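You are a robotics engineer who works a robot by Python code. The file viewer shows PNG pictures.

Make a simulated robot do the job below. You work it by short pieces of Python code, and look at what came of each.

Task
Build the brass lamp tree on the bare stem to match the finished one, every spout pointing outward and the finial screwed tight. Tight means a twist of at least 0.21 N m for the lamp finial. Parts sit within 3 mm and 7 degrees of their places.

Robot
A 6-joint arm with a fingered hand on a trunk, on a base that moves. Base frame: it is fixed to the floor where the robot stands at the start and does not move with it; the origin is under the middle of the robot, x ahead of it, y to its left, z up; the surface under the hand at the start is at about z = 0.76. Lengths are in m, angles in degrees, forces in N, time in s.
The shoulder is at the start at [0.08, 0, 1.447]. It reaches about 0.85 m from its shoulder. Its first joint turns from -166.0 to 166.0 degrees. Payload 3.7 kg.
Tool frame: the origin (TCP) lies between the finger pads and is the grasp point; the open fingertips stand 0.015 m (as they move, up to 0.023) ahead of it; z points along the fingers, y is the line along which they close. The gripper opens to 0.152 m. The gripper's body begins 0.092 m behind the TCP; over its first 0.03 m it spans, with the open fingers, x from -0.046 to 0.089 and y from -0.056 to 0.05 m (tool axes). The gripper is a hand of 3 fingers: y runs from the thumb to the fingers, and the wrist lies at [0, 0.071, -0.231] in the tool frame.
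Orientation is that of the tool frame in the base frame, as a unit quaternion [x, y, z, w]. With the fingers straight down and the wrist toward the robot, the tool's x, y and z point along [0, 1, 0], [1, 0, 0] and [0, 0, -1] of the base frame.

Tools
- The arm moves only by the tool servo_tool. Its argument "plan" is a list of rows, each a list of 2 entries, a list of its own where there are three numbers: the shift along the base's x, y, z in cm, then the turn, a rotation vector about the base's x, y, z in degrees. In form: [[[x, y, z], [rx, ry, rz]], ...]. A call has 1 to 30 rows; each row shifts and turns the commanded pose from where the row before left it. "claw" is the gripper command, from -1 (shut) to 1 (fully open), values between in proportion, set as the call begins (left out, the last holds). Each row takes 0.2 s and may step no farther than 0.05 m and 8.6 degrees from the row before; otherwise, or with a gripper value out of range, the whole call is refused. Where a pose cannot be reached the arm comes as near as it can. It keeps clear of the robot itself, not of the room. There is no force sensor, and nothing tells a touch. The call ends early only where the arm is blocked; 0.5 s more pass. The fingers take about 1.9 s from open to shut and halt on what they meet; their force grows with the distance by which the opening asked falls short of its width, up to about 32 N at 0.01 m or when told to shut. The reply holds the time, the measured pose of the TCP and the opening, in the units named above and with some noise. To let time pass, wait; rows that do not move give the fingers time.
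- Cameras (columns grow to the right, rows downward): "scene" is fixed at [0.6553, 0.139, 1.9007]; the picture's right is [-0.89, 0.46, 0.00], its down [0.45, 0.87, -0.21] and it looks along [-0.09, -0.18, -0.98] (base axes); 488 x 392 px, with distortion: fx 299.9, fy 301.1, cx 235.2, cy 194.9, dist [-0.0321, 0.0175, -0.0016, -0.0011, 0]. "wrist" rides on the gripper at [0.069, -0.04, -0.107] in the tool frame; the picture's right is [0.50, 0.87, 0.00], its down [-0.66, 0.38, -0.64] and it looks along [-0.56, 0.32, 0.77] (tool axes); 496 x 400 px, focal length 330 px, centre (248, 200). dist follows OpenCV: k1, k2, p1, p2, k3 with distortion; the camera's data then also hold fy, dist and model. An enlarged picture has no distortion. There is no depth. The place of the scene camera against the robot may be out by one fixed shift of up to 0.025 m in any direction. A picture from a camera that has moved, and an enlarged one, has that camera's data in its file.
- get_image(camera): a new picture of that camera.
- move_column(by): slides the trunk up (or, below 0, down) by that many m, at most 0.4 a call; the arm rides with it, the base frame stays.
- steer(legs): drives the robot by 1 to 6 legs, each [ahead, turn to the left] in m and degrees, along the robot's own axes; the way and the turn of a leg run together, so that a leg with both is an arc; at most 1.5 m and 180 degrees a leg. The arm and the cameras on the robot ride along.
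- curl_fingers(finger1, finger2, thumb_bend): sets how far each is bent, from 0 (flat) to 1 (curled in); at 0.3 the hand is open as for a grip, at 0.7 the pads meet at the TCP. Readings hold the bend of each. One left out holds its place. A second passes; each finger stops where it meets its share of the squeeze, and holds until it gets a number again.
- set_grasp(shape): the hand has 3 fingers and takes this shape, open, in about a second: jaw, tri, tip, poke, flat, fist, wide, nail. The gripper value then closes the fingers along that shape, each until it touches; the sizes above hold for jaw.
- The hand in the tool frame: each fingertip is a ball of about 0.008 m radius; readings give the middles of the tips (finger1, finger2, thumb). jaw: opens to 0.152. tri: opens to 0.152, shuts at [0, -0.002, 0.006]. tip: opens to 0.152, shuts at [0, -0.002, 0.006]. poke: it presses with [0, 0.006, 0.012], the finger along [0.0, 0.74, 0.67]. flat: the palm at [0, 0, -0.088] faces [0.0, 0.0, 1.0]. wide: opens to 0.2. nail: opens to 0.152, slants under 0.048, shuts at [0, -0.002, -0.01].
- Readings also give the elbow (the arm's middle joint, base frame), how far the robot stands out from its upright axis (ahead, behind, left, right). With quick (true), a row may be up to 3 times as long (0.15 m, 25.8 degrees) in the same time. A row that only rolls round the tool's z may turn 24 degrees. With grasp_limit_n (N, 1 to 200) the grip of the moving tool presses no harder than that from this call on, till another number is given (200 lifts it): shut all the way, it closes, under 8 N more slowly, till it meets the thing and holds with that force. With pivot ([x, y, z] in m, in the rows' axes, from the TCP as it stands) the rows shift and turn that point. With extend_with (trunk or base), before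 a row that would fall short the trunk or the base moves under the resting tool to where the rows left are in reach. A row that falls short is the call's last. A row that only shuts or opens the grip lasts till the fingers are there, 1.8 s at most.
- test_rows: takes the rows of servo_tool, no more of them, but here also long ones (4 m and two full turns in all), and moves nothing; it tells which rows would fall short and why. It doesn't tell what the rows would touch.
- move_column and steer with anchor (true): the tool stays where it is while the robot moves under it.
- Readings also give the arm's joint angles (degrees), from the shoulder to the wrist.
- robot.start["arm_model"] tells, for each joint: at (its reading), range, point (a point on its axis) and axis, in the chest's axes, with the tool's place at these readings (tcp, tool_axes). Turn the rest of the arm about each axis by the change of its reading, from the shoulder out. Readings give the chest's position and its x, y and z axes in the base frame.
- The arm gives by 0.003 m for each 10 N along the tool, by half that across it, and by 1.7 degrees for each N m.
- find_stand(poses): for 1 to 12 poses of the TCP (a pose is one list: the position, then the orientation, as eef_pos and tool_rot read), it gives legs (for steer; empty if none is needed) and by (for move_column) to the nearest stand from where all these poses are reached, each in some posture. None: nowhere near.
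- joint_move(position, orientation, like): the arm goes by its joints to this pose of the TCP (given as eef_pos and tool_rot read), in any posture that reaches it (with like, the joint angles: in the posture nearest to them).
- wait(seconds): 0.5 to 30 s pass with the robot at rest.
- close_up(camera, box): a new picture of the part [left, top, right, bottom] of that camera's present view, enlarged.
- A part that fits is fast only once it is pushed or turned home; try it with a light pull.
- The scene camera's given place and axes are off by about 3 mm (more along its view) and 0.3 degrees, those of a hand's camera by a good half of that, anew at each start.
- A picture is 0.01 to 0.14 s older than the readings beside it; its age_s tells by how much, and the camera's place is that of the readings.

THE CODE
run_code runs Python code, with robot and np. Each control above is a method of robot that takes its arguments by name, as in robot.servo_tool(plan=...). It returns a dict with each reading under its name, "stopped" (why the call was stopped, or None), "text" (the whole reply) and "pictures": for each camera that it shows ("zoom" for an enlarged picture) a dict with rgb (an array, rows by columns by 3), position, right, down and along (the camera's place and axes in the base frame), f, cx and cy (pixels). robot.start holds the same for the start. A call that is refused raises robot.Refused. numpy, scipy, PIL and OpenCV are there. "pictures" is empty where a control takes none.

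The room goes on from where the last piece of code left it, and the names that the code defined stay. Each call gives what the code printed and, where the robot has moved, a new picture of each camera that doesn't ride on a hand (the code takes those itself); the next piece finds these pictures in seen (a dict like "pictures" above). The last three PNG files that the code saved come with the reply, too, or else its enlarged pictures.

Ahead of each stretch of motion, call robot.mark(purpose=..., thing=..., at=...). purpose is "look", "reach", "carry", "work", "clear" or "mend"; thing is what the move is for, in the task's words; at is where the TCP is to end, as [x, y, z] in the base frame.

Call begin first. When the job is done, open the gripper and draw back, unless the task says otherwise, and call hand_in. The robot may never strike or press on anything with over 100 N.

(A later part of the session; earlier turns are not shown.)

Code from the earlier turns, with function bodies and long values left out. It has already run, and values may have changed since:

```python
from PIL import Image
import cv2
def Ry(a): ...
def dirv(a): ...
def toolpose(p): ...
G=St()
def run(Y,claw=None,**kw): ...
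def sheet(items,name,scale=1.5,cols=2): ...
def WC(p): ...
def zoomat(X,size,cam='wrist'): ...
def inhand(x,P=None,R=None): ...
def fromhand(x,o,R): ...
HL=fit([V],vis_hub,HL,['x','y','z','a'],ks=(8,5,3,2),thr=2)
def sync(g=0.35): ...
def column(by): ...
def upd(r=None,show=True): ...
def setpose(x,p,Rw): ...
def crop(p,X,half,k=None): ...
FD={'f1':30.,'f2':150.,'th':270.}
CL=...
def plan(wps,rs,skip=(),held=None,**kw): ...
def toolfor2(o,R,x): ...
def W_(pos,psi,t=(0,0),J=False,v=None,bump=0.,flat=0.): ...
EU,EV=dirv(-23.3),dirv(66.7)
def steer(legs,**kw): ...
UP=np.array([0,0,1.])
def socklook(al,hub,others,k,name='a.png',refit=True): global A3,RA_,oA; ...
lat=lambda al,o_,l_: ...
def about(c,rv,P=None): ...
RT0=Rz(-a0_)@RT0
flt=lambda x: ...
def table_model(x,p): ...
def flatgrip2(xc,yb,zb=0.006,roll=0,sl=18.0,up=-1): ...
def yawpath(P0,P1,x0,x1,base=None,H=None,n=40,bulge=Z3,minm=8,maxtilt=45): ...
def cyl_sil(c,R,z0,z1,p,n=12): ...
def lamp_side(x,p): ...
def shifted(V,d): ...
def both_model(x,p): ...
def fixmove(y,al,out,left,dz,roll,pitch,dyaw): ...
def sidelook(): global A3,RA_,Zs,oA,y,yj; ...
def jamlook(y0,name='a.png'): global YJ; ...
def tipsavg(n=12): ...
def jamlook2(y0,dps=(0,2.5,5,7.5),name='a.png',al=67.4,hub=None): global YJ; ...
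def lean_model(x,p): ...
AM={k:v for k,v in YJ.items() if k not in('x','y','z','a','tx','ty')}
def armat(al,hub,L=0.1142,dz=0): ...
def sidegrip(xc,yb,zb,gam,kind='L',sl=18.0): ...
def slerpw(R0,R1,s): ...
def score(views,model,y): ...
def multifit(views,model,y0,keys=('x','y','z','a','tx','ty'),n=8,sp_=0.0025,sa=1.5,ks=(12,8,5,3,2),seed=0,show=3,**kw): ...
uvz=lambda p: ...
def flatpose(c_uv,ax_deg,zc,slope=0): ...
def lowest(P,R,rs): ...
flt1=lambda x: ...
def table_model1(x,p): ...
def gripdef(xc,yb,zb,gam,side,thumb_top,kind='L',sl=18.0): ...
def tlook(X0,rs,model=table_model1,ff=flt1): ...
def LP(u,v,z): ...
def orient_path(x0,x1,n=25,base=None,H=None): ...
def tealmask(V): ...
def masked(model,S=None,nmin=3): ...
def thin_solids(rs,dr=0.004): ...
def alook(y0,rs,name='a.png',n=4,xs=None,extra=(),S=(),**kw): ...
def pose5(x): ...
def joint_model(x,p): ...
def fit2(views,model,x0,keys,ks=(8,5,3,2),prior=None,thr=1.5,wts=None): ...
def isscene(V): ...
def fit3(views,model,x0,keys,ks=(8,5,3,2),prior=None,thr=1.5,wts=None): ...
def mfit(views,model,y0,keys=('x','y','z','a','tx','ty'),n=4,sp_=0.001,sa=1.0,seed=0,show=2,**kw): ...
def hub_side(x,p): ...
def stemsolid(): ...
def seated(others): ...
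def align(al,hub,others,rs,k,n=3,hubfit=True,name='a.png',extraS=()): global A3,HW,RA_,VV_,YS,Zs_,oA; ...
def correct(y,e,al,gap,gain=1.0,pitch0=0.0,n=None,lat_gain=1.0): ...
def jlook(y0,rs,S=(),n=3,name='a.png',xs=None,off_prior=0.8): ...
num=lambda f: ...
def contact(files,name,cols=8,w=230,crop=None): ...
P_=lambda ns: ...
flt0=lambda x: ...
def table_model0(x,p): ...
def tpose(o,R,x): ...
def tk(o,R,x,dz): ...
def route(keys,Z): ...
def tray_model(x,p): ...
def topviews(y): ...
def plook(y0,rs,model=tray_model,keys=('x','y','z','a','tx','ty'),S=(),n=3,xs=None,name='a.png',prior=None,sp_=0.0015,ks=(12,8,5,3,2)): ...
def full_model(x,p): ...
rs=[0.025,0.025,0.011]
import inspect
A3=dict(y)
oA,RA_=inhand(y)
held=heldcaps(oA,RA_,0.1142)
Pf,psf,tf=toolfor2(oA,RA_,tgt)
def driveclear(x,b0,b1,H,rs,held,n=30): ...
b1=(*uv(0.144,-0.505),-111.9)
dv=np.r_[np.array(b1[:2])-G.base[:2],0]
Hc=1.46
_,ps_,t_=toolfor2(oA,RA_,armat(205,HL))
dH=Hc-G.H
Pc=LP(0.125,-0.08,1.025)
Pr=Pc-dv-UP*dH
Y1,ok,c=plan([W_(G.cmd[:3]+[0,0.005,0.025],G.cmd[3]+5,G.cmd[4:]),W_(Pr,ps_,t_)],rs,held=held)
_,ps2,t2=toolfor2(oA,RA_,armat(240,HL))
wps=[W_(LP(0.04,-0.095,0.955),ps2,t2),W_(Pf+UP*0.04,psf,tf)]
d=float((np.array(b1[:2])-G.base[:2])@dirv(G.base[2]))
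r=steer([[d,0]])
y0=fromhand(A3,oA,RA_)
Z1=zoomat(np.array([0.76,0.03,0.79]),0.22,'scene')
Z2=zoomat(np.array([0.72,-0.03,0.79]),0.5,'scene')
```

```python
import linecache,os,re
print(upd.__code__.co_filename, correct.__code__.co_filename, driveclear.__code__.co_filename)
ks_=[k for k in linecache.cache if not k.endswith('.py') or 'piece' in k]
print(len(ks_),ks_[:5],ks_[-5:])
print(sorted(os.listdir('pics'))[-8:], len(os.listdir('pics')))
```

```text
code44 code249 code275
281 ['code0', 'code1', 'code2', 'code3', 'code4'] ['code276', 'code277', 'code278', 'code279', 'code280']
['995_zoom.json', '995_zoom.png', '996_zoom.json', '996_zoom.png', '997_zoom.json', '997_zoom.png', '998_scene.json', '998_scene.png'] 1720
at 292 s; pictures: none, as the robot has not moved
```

```python
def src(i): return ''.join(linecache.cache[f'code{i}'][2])
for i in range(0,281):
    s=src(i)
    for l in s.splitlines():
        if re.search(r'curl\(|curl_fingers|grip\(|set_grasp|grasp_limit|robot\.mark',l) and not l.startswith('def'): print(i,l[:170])
```

```text
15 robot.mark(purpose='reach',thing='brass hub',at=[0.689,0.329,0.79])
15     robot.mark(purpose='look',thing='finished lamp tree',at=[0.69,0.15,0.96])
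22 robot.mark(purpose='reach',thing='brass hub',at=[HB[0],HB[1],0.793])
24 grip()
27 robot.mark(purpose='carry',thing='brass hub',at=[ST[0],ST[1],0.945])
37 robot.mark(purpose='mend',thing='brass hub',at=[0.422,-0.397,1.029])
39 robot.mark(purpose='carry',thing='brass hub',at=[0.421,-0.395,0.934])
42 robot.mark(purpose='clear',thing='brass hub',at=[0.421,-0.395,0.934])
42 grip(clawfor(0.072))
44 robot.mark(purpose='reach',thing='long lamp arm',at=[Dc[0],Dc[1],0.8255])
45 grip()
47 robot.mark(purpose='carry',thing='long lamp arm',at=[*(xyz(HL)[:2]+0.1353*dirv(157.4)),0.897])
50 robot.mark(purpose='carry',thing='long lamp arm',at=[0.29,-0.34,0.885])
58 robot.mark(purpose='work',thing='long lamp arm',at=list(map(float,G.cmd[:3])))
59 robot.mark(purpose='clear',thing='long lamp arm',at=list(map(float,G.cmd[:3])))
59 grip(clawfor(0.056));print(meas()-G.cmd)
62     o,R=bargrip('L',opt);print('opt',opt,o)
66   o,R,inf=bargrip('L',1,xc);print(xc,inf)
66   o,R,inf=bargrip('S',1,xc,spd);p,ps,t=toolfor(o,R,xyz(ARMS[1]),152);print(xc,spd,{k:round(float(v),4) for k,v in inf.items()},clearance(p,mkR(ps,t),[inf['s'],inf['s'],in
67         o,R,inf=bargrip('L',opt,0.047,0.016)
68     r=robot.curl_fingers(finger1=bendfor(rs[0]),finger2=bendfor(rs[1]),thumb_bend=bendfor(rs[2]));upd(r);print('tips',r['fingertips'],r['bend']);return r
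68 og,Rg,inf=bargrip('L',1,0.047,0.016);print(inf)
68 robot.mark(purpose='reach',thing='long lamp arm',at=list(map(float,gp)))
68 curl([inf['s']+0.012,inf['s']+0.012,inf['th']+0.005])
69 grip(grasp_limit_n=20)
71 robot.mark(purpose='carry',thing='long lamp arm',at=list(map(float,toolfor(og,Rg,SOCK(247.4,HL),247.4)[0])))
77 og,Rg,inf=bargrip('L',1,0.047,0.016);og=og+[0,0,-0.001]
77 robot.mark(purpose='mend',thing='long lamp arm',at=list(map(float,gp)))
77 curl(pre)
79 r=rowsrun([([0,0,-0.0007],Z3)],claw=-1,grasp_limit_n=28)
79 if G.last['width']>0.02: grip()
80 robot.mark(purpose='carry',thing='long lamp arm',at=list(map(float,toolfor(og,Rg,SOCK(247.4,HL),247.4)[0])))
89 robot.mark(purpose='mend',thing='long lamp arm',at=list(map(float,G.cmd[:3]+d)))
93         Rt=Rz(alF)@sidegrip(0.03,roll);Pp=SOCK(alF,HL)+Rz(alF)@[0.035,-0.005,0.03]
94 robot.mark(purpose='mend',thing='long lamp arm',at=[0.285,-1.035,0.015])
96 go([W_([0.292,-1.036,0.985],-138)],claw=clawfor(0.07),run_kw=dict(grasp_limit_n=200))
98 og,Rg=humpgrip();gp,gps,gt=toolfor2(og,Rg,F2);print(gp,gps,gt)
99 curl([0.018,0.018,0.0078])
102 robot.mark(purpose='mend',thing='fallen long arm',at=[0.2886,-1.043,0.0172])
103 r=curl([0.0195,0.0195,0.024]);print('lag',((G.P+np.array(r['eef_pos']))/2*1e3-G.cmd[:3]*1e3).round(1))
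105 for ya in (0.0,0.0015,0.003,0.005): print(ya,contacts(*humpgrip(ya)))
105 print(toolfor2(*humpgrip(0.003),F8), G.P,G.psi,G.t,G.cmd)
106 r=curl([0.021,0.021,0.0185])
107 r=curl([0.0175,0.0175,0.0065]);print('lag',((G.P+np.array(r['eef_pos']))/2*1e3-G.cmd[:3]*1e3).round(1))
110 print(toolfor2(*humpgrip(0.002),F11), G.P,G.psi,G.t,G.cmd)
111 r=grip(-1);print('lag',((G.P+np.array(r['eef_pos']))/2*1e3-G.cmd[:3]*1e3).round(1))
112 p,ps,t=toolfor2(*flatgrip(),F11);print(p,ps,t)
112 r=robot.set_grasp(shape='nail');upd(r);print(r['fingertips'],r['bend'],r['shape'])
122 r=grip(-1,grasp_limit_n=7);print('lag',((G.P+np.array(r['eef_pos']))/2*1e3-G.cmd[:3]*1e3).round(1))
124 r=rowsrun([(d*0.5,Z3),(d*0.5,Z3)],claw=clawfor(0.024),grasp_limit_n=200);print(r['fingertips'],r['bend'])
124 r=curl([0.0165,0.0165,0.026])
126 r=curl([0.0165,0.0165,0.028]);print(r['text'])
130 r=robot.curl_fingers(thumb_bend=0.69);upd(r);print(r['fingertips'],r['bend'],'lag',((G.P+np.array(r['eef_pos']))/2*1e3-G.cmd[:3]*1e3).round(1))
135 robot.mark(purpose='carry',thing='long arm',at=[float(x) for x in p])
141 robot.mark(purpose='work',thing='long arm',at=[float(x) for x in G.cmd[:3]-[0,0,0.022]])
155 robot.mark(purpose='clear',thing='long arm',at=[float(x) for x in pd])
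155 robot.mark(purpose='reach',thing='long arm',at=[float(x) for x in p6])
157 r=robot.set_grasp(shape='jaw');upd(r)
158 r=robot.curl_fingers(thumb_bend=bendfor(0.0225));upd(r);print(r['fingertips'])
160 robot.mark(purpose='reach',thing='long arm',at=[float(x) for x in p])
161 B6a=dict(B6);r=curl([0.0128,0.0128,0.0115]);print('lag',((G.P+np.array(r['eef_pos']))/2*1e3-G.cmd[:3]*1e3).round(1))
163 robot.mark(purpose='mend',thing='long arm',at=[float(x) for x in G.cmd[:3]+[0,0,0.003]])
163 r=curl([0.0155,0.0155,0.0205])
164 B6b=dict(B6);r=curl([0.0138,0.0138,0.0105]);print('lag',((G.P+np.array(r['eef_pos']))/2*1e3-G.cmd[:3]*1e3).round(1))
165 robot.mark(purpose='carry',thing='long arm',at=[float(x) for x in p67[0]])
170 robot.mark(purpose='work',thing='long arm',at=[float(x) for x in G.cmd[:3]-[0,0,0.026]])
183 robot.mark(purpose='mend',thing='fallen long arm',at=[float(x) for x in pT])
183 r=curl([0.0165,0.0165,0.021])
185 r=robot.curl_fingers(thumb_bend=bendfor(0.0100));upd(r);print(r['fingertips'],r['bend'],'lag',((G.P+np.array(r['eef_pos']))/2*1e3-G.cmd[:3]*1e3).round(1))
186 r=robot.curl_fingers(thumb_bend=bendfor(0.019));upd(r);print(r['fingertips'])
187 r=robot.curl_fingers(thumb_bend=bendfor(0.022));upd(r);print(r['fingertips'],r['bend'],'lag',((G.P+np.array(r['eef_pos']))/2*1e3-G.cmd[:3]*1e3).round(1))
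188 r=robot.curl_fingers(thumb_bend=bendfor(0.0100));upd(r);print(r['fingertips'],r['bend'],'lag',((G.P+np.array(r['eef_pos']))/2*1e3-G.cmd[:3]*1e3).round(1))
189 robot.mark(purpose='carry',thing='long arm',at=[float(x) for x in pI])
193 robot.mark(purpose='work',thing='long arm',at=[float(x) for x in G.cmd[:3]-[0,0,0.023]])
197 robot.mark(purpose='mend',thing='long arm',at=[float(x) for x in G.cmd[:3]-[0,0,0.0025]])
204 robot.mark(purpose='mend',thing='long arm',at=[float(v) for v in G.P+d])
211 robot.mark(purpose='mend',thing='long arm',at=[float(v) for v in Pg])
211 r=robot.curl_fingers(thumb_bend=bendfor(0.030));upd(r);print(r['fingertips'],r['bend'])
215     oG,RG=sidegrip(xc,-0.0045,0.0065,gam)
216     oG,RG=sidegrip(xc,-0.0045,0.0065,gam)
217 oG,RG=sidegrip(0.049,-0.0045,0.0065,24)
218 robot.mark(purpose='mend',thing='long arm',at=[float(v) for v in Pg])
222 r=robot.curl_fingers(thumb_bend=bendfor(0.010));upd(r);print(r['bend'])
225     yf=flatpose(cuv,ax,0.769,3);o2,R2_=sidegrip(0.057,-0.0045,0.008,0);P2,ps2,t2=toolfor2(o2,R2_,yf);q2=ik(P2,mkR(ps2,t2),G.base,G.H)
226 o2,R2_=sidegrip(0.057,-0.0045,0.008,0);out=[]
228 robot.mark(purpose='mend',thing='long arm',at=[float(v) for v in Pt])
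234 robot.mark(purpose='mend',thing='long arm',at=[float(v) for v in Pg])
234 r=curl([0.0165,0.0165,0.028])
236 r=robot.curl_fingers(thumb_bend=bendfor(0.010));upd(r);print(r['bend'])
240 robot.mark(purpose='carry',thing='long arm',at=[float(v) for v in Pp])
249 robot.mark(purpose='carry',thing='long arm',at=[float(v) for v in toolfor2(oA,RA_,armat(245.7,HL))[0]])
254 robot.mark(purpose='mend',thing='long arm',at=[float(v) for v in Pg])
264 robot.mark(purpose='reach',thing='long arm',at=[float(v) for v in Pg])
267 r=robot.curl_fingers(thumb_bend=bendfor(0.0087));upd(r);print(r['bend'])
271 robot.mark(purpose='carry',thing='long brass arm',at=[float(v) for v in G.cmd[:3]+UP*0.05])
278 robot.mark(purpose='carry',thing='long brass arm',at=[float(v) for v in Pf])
at 292 s; pictures: none, as the robot has not moved
```

```python
import json,glob
fs=sorted(glob.glob('pics/*_wrist.png'),key=num)
print([num(f) for f in fs])
contact(fs[40:110],'a.png',cols=10,w=195)
contact(fs[110:180],'b.png',cols=10,w=195)
```

```text
[0, 3, 11, 12, 13, 14, 15, 16, 17, 18, 19, 20, 21, 22, 31, 33, 35, 59, 61, 65, 67, 73, 77, 84, 88, 91, 99, 106, 112, 118, 120, 122, 128, 130, 143, 148, 150, 157, 165, 171, 179, 185, 191, 197, 207, 209, 211, 217, 219, 229, 248, 250, 260, 262, 268, 275, 294, 313, 327, 333, 335, 338, 343, 345, 347, 351, 360, 362, 367, 370, 376, 382, 388, 390, 396, 405, 408, 414, 416, 422, 424, 433, 440, 450, 456, 462, 468, 474, 477, 479, 484, 486, 489, 497, 503, 505, 511, 517, 520, 524, 532, 537, 542, 547, 553, 559, 561, 565, 568, 570, 573, 582, 587, 594, 596, 601, 606, 611, 622, 629, 636, 645, 654, 667, 669, 671, 677, 683, 685, 691, 693, 699, 705, 707, 713, 720, 730, 739, 748, 756, 762, 768, 772, 780, 798, 811, 812, 818, 820, 826, 831, 838, 844, 850, 855, 863, 868, 872, 874, 877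, 883, 889, 895, 912, 923, 934, 943, 952, 960, 965, 971, 977, 979, 988, 994, 1000, 1005, 1010, 1012, 1014]
at 292 s; pictures: a.png, b.png
```

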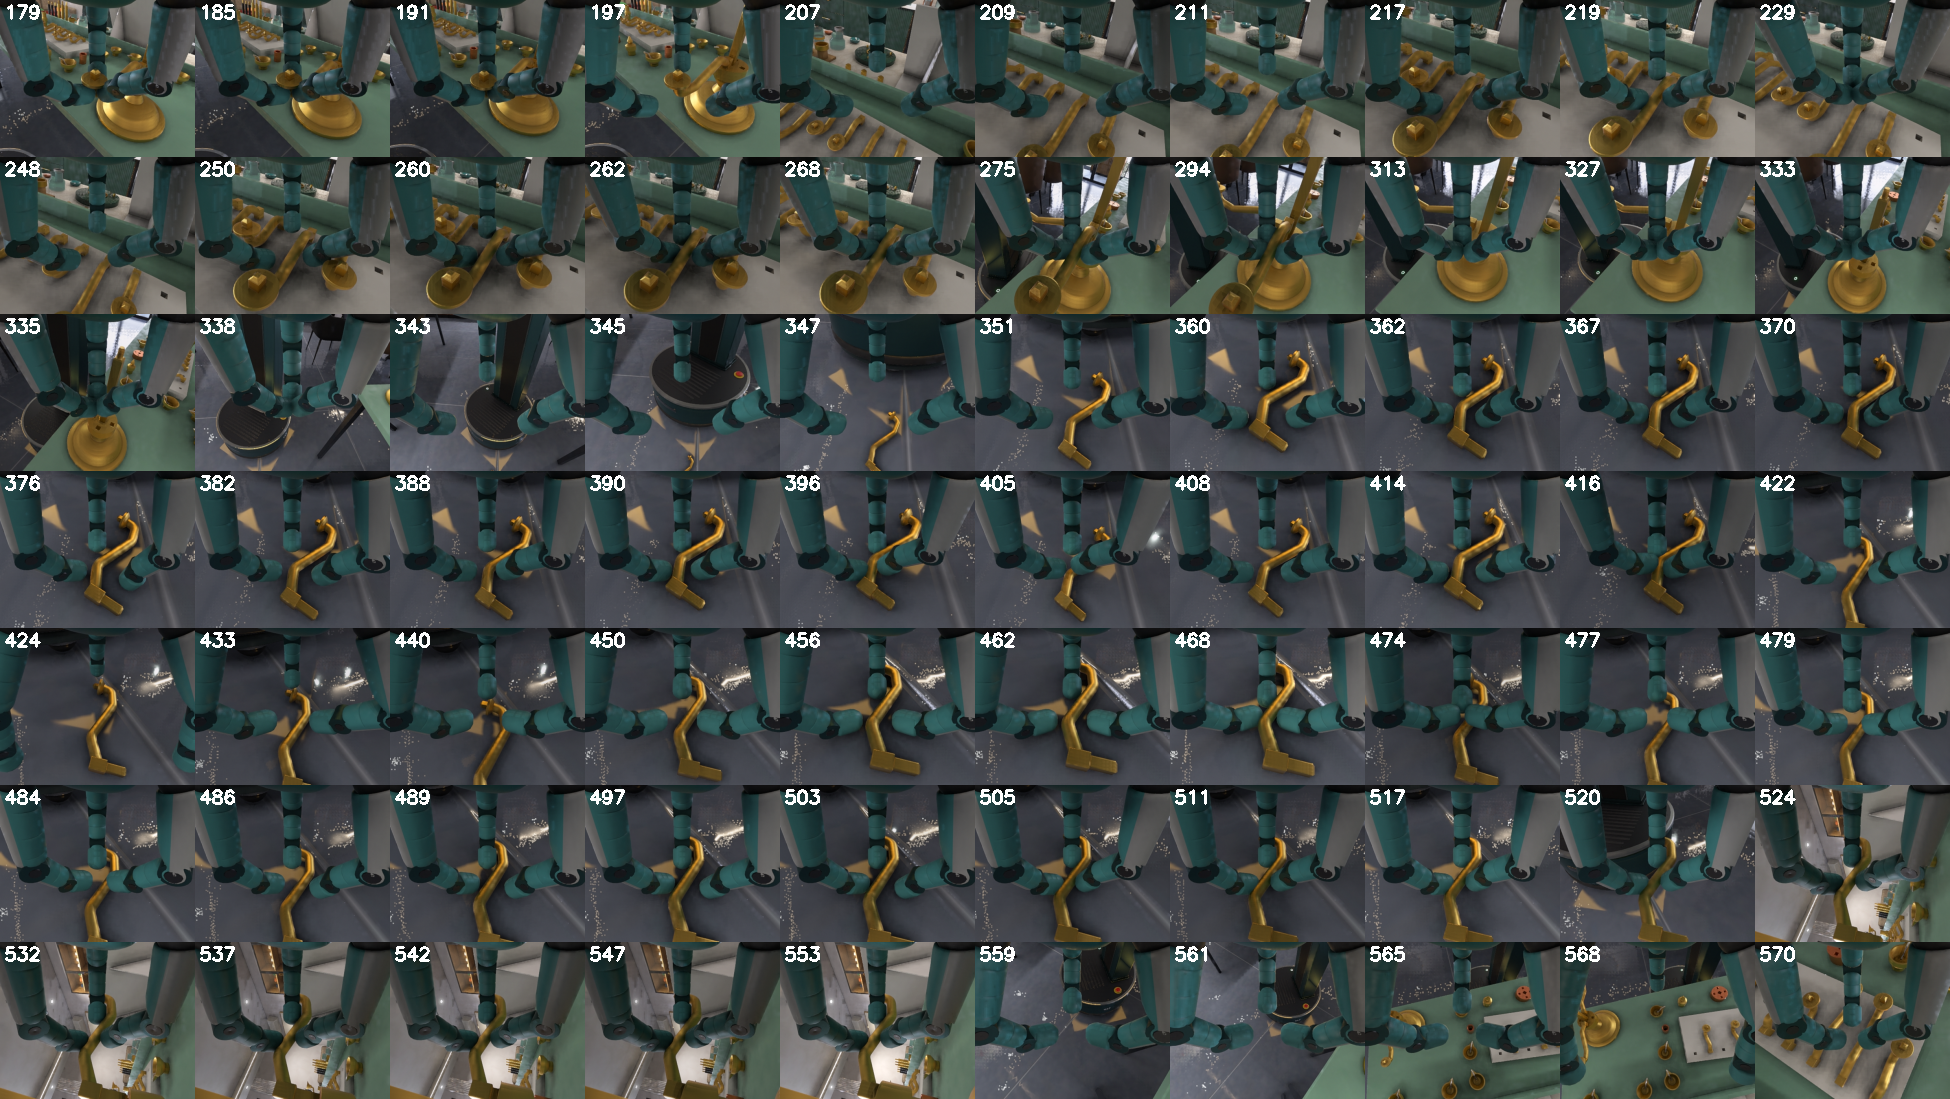

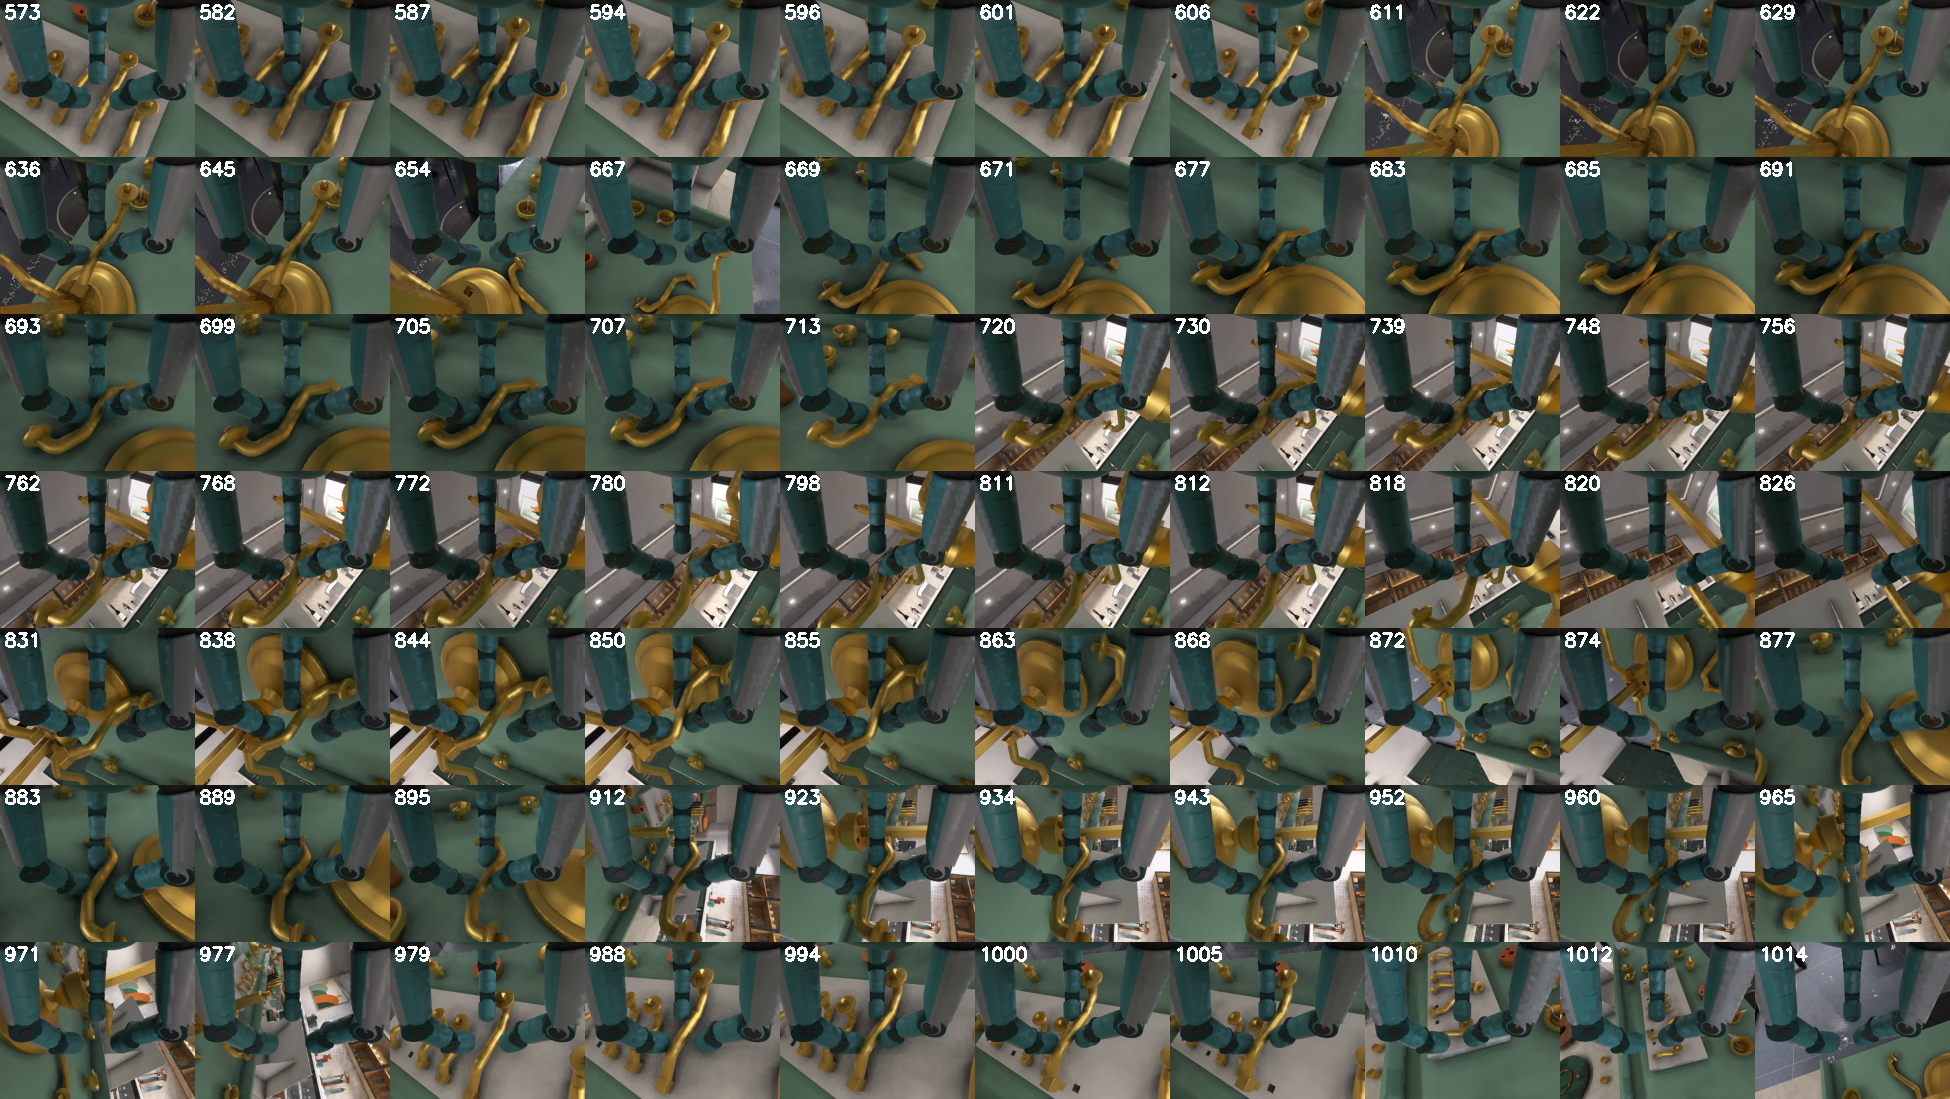

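```python
P_=lambda n: glob.glob(f'pics/*{n}_wrist.png')[0] if n>99 else f'pics/{n:03d}_wrist.png'
def seqsheet(seqs,name,crop=(140,130,340,330),w=280):
    out=[]
    for s in seqs:
        ims=[]
        for n in s:
            im=np.array(Image.open(f'pics/{n}_wrist.png').convert('RGB'))[::-1,::-1][crop[1]:crop[3],crop[0]:crop[2]]
            im=np.clip(255*(im/255.)**0.7,0,255).astype(np.uint8)
            im=cv2.resize(np.ascontiguousarray(im),(w,w*im.shape[0]//im.shape[1]),interpolation=cv2.INTER_CUBIC)
            for g in range(0,w,28): im[::4,g]=255;im[g if g<im.shape[0] else 0,::4]=255
            cv2.putText(im,str(n),(4,18),0,0.6,(255,255,255),2);ims.append(im)
        out.append(np.concatenate(ims,1))
    Image.fromarray(np.concatenate(out,0)).save(name)
seqsheet([[503,505,511,517,520,524,553],[596,601,606,611,622,636,645],[699,705,707,713,720,739,748],[883,889,895,912,923,943,952],[979,988,994,1000,1005,1010,1014]],'a.png')
```

```text
at 292 s; pictures: a.png
```

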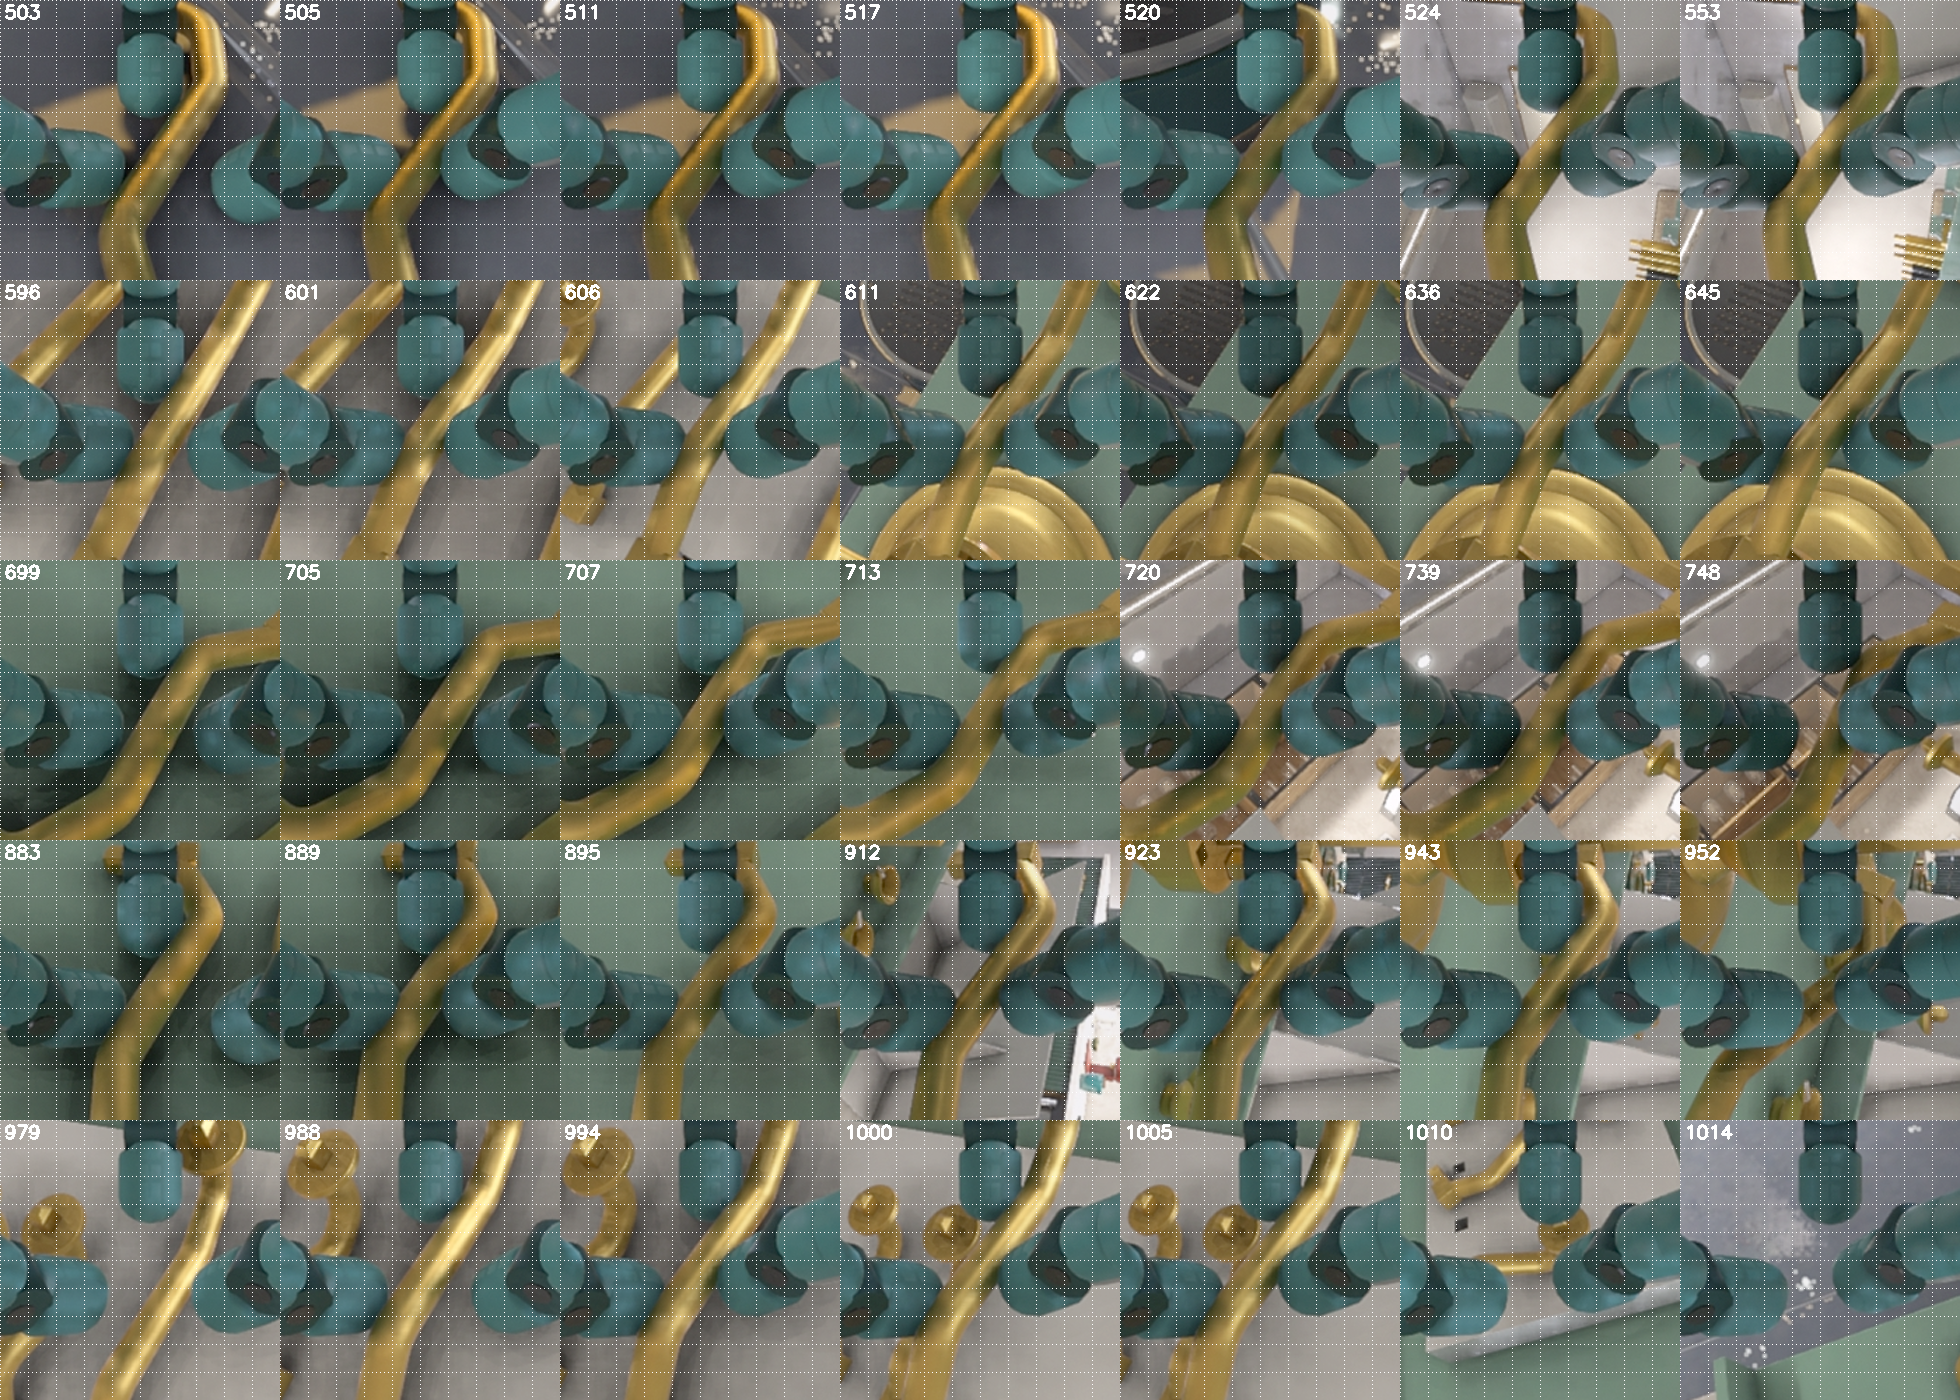

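```python
contact([f for f in fs if 84<=num(f)<=197],'a.png',cols=5,w=390,crop=(100,110,400,350))
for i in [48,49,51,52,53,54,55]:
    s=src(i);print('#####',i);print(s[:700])
```

```text
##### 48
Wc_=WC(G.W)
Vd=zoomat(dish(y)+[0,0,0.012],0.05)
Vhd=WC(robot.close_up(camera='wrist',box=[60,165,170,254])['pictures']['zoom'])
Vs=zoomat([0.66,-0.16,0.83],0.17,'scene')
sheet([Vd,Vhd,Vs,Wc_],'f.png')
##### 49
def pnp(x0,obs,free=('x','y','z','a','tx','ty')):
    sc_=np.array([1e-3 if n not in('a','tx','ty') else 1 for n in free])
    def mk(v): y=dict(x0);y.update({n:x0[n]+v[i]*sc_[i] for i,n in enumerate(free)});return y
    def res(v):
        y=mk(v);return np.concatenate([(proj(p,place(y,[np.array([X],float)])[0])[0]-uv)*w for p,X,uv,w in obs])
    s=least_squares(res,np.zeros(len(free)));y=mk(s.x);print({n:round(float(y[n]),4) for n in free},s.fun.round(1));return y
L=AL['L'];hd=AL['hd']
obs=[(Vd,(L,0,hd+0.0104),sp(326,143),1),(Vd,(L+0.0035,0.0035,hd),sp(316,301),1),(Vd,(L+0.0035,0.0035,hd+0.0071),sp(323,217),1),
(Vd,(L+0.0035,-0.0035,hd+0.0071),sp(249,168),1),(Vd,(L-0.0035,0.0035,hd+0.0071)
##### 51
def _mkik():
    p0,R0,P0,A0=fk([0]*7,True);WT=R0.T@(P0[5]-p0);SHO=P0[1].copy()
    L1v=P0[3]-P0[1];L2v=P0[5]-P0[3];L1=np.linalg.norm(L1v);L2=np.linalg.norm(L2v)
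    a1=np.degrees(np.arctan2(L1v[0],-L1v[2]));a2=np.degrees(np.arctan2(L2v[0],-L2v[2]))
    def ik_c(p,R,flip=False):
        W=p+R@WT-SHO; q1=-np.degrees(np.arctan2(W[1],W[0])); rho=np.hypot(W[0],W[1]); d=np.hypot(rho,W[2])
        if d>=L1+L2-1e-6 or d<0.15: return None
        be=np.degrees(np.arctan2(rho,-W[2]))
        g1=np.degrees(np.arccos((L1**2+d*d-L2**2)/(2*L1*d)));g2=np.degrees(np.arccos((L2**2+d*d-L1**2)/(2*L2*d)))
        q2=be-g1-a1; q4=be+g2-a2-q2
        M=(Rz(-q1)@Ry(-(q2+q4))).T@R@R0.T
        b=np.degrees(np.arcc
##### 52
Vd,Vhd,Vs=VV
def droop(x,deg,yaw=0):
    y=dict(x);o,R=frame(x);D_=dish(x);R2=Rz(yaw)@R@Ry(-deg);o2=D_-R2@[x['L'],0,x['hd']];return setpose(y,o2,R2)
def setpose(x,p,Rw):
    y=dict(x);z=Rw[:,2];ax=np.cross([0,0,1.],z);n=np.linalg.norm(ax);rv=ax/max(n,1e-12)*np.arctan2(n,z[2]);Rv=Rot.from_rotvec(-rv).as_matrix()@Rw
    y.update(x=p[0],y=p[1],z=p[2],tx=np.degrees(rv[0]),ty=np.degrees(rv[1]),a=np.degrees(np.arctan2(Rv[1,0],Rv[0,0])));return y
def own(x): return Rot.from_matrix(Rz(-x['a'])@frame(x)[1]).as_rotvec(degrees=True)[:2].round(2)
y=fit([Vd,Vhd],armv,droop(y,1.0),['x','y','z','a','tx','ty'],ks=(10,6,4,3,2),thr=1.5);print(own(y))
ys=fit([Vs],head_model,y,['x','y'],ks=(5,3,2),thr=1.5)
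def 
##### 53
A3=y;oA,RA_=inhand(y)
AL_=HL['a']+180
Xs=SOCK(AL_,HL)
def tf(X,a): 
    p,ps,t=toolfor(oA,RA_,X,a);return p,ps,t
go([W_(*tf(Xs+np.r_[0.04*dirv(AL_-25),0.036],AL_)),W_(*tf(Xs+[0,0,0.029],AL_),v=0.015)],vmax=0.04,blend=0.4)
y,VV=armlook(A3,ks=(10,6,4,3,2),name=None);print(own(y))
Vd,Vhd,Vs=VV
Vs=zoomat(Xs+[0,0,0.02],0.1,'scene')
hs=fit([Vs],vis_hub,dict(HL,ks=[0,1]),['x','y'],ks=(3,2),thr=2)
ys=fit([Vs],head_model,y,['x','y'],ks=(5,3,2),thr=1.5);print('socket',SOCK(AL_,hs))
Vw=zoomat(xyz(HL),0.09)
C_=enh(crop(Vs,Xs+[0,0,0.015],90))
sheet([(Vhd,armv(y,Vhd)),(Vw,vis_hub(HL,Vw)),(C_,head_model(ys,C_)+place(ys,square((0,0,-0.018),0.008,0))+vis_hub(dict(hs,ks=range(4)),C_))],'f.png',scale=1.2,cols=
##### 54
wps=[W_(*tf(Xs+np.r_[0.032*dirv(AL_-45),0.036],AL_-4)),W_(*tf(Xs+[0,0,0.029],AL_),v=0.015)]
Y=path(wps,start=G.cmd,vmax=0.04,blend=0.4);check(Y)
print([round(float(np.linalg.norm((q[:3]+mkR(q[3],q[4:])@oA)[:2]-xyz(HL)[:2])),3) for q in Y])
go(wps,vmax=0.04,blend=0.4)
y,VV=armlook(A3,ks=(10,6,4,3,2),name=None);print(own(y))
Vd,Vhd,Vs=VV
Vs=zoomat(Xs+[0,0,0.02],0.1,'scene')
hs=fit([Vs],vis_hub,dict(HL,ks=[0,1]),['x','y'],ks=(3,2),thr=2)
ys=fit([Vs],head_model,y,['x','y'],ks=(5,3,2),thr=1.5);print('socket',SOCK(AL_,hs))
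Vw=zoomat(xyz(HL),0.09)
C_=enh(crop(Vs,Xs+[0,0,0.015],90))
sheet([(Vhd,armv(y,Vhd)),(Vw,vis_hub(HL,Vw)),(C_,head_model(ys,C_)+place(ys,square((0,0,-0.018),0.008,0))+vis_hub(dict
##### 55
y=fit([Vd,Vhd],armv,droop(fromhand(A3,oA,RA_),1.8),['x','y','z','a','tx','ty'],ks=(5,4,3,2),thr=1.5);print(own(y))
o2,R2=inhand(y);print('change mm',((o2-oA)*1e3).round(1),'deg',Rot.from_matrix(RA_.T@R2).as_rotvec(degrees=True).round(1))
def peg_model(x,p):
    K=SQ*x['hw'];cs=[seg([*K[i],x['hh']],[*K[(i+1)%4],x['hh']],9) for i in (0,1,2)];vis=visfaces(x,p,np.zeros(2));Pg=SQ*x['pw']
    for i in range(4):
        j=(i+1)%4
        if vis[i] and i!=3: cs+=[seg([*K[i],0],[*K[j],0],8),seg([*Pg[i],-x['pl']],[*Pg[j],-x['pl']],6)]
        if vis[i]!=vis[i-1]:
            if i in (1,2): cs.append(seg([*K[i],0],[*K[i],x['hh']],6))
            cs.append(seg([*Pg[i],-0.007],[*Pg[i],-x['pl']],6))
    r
at 292 s; pictures: a.png
```

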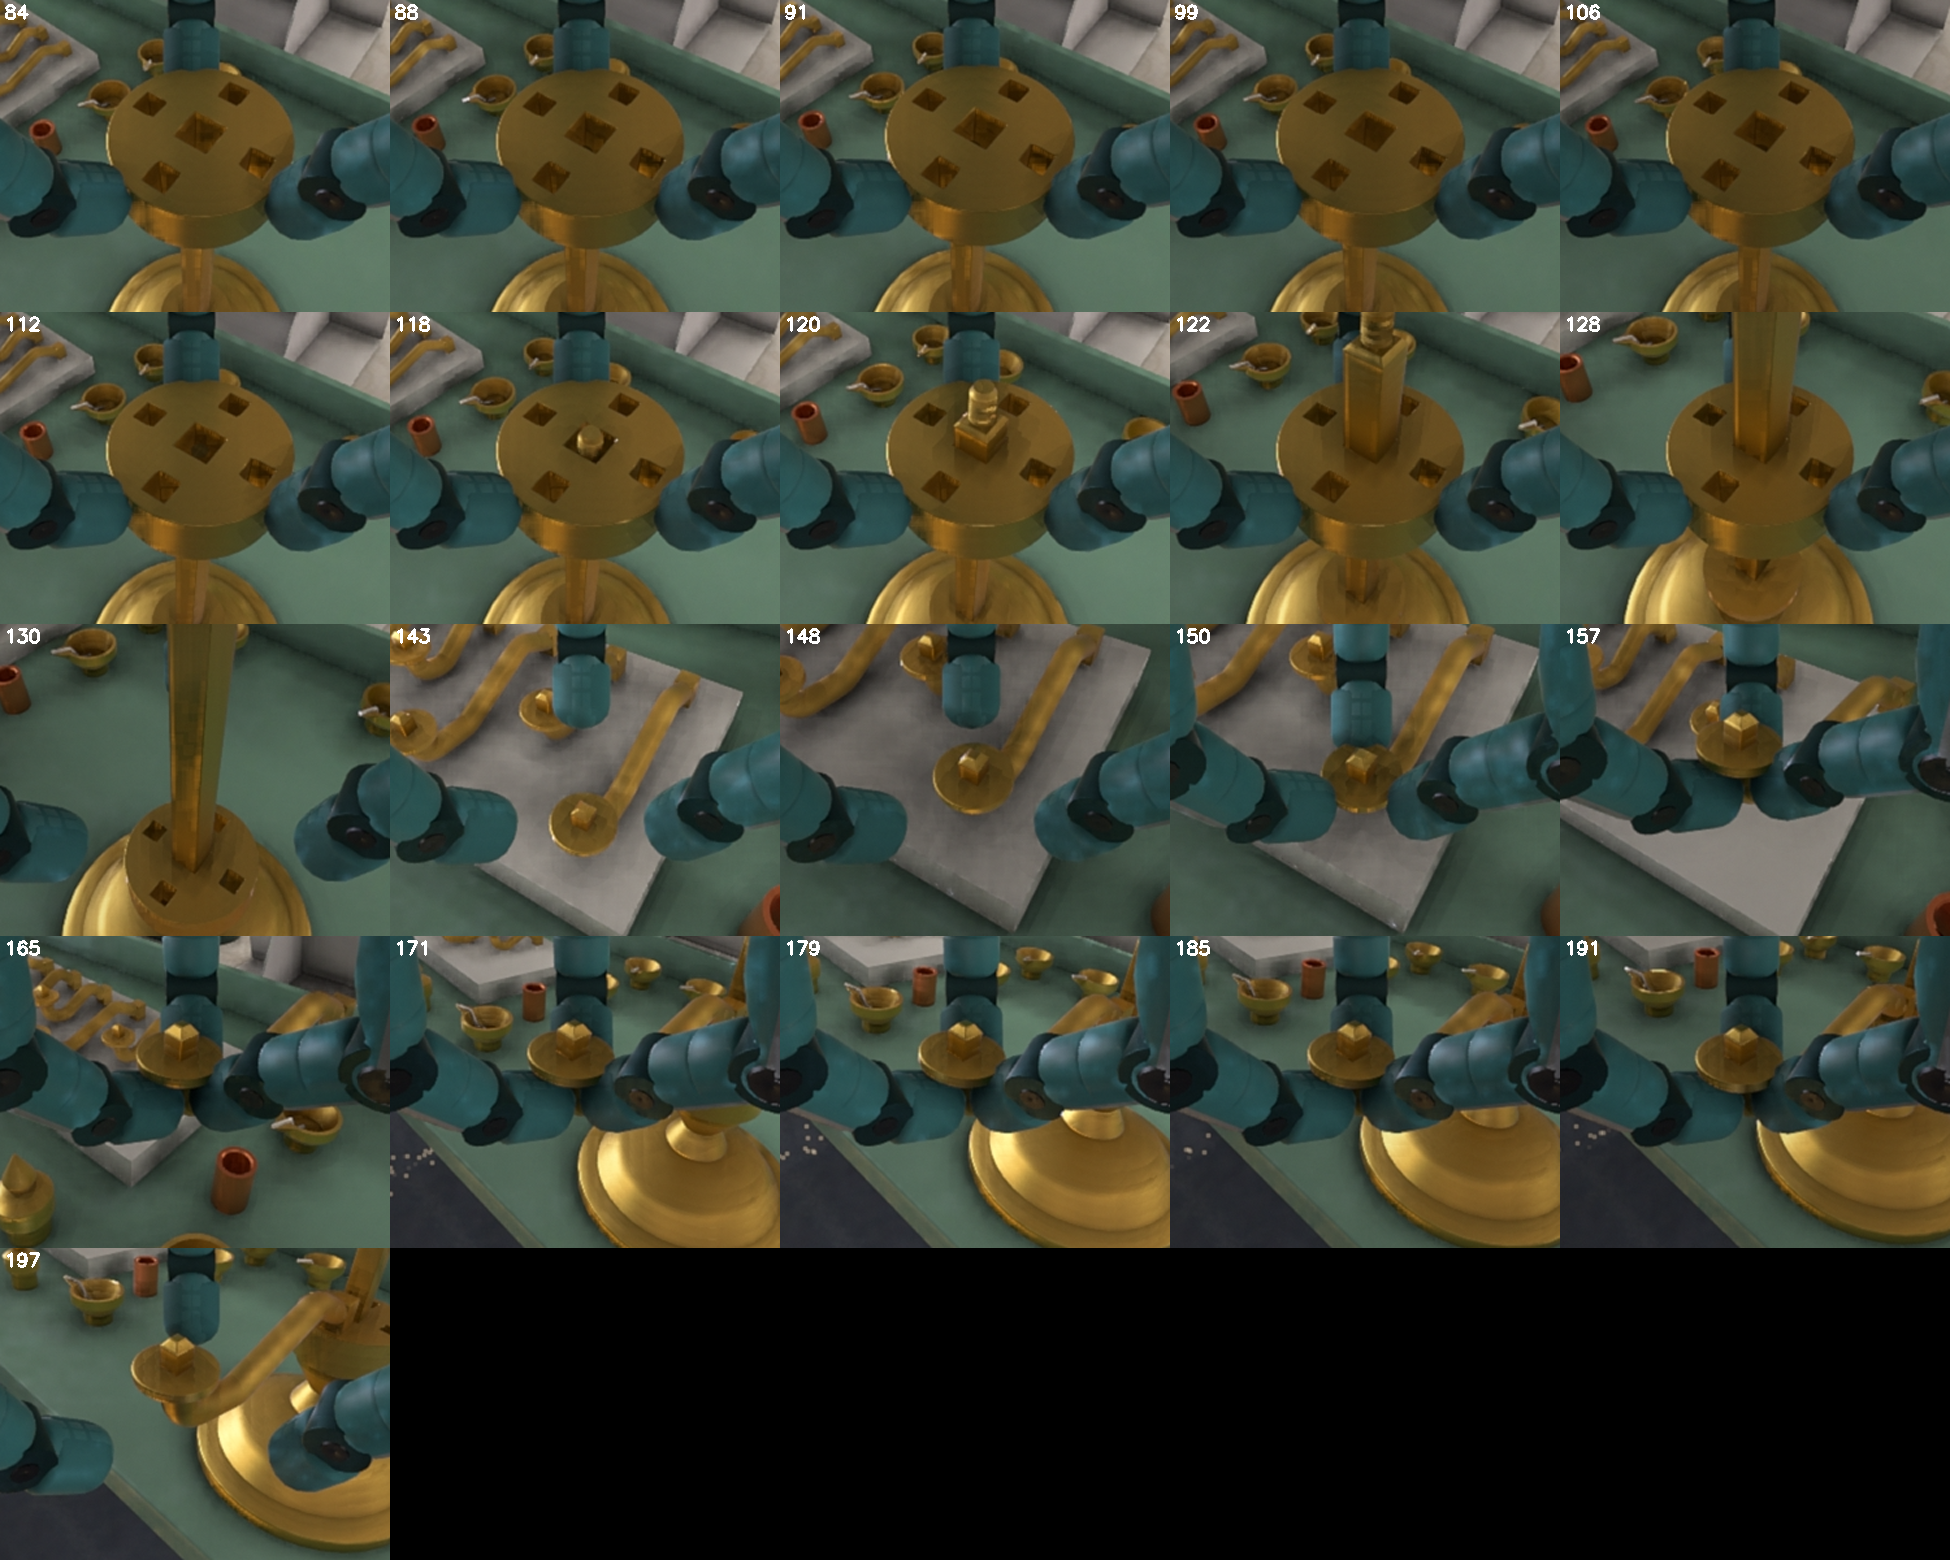

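```python
def loadpic(n,kind='wrist'):
    p=json.load(open(f'pics/{n:03d}_{kind}.json'));p['rgb']=np.array(Image.open(f'pics/{n:03d}_{kind}.png').convert('RGB'));return p
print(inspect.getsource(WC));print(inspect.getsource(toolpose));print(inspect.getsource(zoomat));print(CL,FD);print(RT0.round(3))
def neckpose(az,zd,L=0.1142):
    """head origin and axes of an arm in the tool frame: dish top on the tool axis at zd, tube toward azimuth az"""
    x=-np.r_[dirv(az),0];z=np.array([0,0,-1.]);R=np.stack([x,np.cross(z,x),z],1);return np.array([0,0,zd])-R@[L,0,0.034],R
out=[]
for n in (157,165,179,191):
    W=loadpic(n);P,R=toolpose(W);Wc=WC(W);best=None
    for az in (200,210,220):
      for pit in (0,8):
        o,Rr=neckpose(az,-0.005);Rr2=Rr@Ry(-pit);o=np.array([0,0,-0.005])-Rr2@[0.1142,0,0.034];y0=setpose(AM,P+R@o,R@Rr2)
        m=masked(full_model,[]);y=fit3([Wc],m,y0,['x','y','z','a','tx','ty'],ks=(12,8,5,3,2))
        if best is None or y['sc']>best['sc']: best=y
    y=best;o,Rr=inhand(y,P,R);print(n,round(y['sc']),'dish',(o+Rr@[0.1142,0,0.034]).round(4),'head',o.round(4),'zaxis',Rr[:,2].round(3),'az',np.degrees(np.arctan2(-Rr[1,0],-Rr[0,0]))%360)
    out.append((Wc,m(y,Wc)))
sheet(out,'a.png',scale=1.9)
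```

```text
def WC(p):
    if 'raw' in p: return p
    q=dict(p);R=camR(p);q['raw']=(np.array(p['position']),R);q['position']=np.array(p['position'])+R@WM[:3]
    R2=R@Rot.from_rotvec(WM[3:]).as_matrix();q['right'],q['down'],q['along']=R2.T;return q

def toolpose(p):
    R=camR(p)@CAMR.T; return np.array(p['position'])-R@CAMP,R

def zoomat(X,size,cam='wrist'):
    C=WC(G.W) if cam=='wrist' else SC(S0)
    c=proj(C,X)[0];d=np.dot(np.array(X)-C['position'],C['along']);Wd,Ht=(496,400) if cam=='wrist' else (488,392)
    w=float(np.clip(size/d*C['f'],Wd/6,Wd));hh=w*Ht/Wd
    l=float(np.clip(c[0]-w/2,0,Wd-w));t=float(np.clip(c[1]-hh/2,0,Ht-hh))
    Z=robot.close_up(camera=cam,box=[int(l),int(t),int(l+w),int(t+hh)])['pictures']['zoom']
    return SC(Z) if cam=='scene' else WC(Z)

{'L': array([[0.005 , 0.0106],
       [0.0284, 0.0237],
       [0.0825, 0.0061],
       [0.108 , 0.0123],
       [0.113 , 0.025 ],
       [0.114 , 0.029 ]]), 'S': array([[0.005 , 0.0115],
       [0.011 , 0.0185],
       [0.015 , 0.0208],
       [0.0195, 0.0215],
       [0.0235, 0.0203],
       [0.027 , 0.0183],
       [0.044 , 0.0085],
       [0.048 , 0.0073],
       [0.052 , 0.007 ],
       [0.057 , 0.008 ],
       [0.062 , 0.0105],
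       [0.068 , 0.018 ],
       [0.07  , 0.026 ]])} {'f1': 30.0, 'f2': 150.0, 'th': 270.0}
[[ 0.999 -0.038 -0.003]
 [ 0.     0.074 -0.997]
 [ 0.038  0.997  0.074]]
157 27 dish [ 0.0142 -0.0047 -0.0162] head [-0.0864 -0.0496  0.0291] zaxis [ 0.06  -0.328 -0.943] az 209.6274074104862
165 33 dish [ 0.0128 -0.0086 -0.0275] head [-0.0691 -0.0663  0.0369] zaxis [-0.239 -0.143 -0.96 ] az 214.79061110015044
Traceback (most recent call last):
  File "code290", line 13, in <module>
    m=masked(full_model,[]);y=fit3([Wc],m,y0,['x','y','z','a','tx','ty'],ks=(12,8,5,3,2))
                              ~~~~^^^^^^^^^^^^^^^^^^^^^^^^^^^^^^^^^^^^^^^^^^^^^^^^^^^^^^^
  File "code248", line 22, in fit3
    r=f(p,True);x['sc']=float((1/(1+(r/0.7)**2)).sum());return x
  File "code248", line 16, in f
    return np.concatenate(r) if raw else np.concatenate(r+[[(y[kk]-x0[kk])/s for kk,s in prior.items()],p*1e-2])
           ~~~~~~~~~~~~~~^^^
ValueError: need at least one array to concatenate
at 292 s; pictures: none, as the robot has not moved
```

```python
out=[]
for n in (150,157,165,179):
    W=loadpic(n);P,R=toolpose(W);Wc=WC(W)
    o,Rr=neckpose(210,-0.006 if n>150 else 0.0045);y0=setpose(AM,P+R@o,R@Rr)
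    C=crop(Wc,P+R@[-0.01,-0.01,0],130)
    out.append((C,full_model(y0,C)))
sheet(out,'a.png',scale=1.9)
```

```text
at 292 s; pictures: a.png
```

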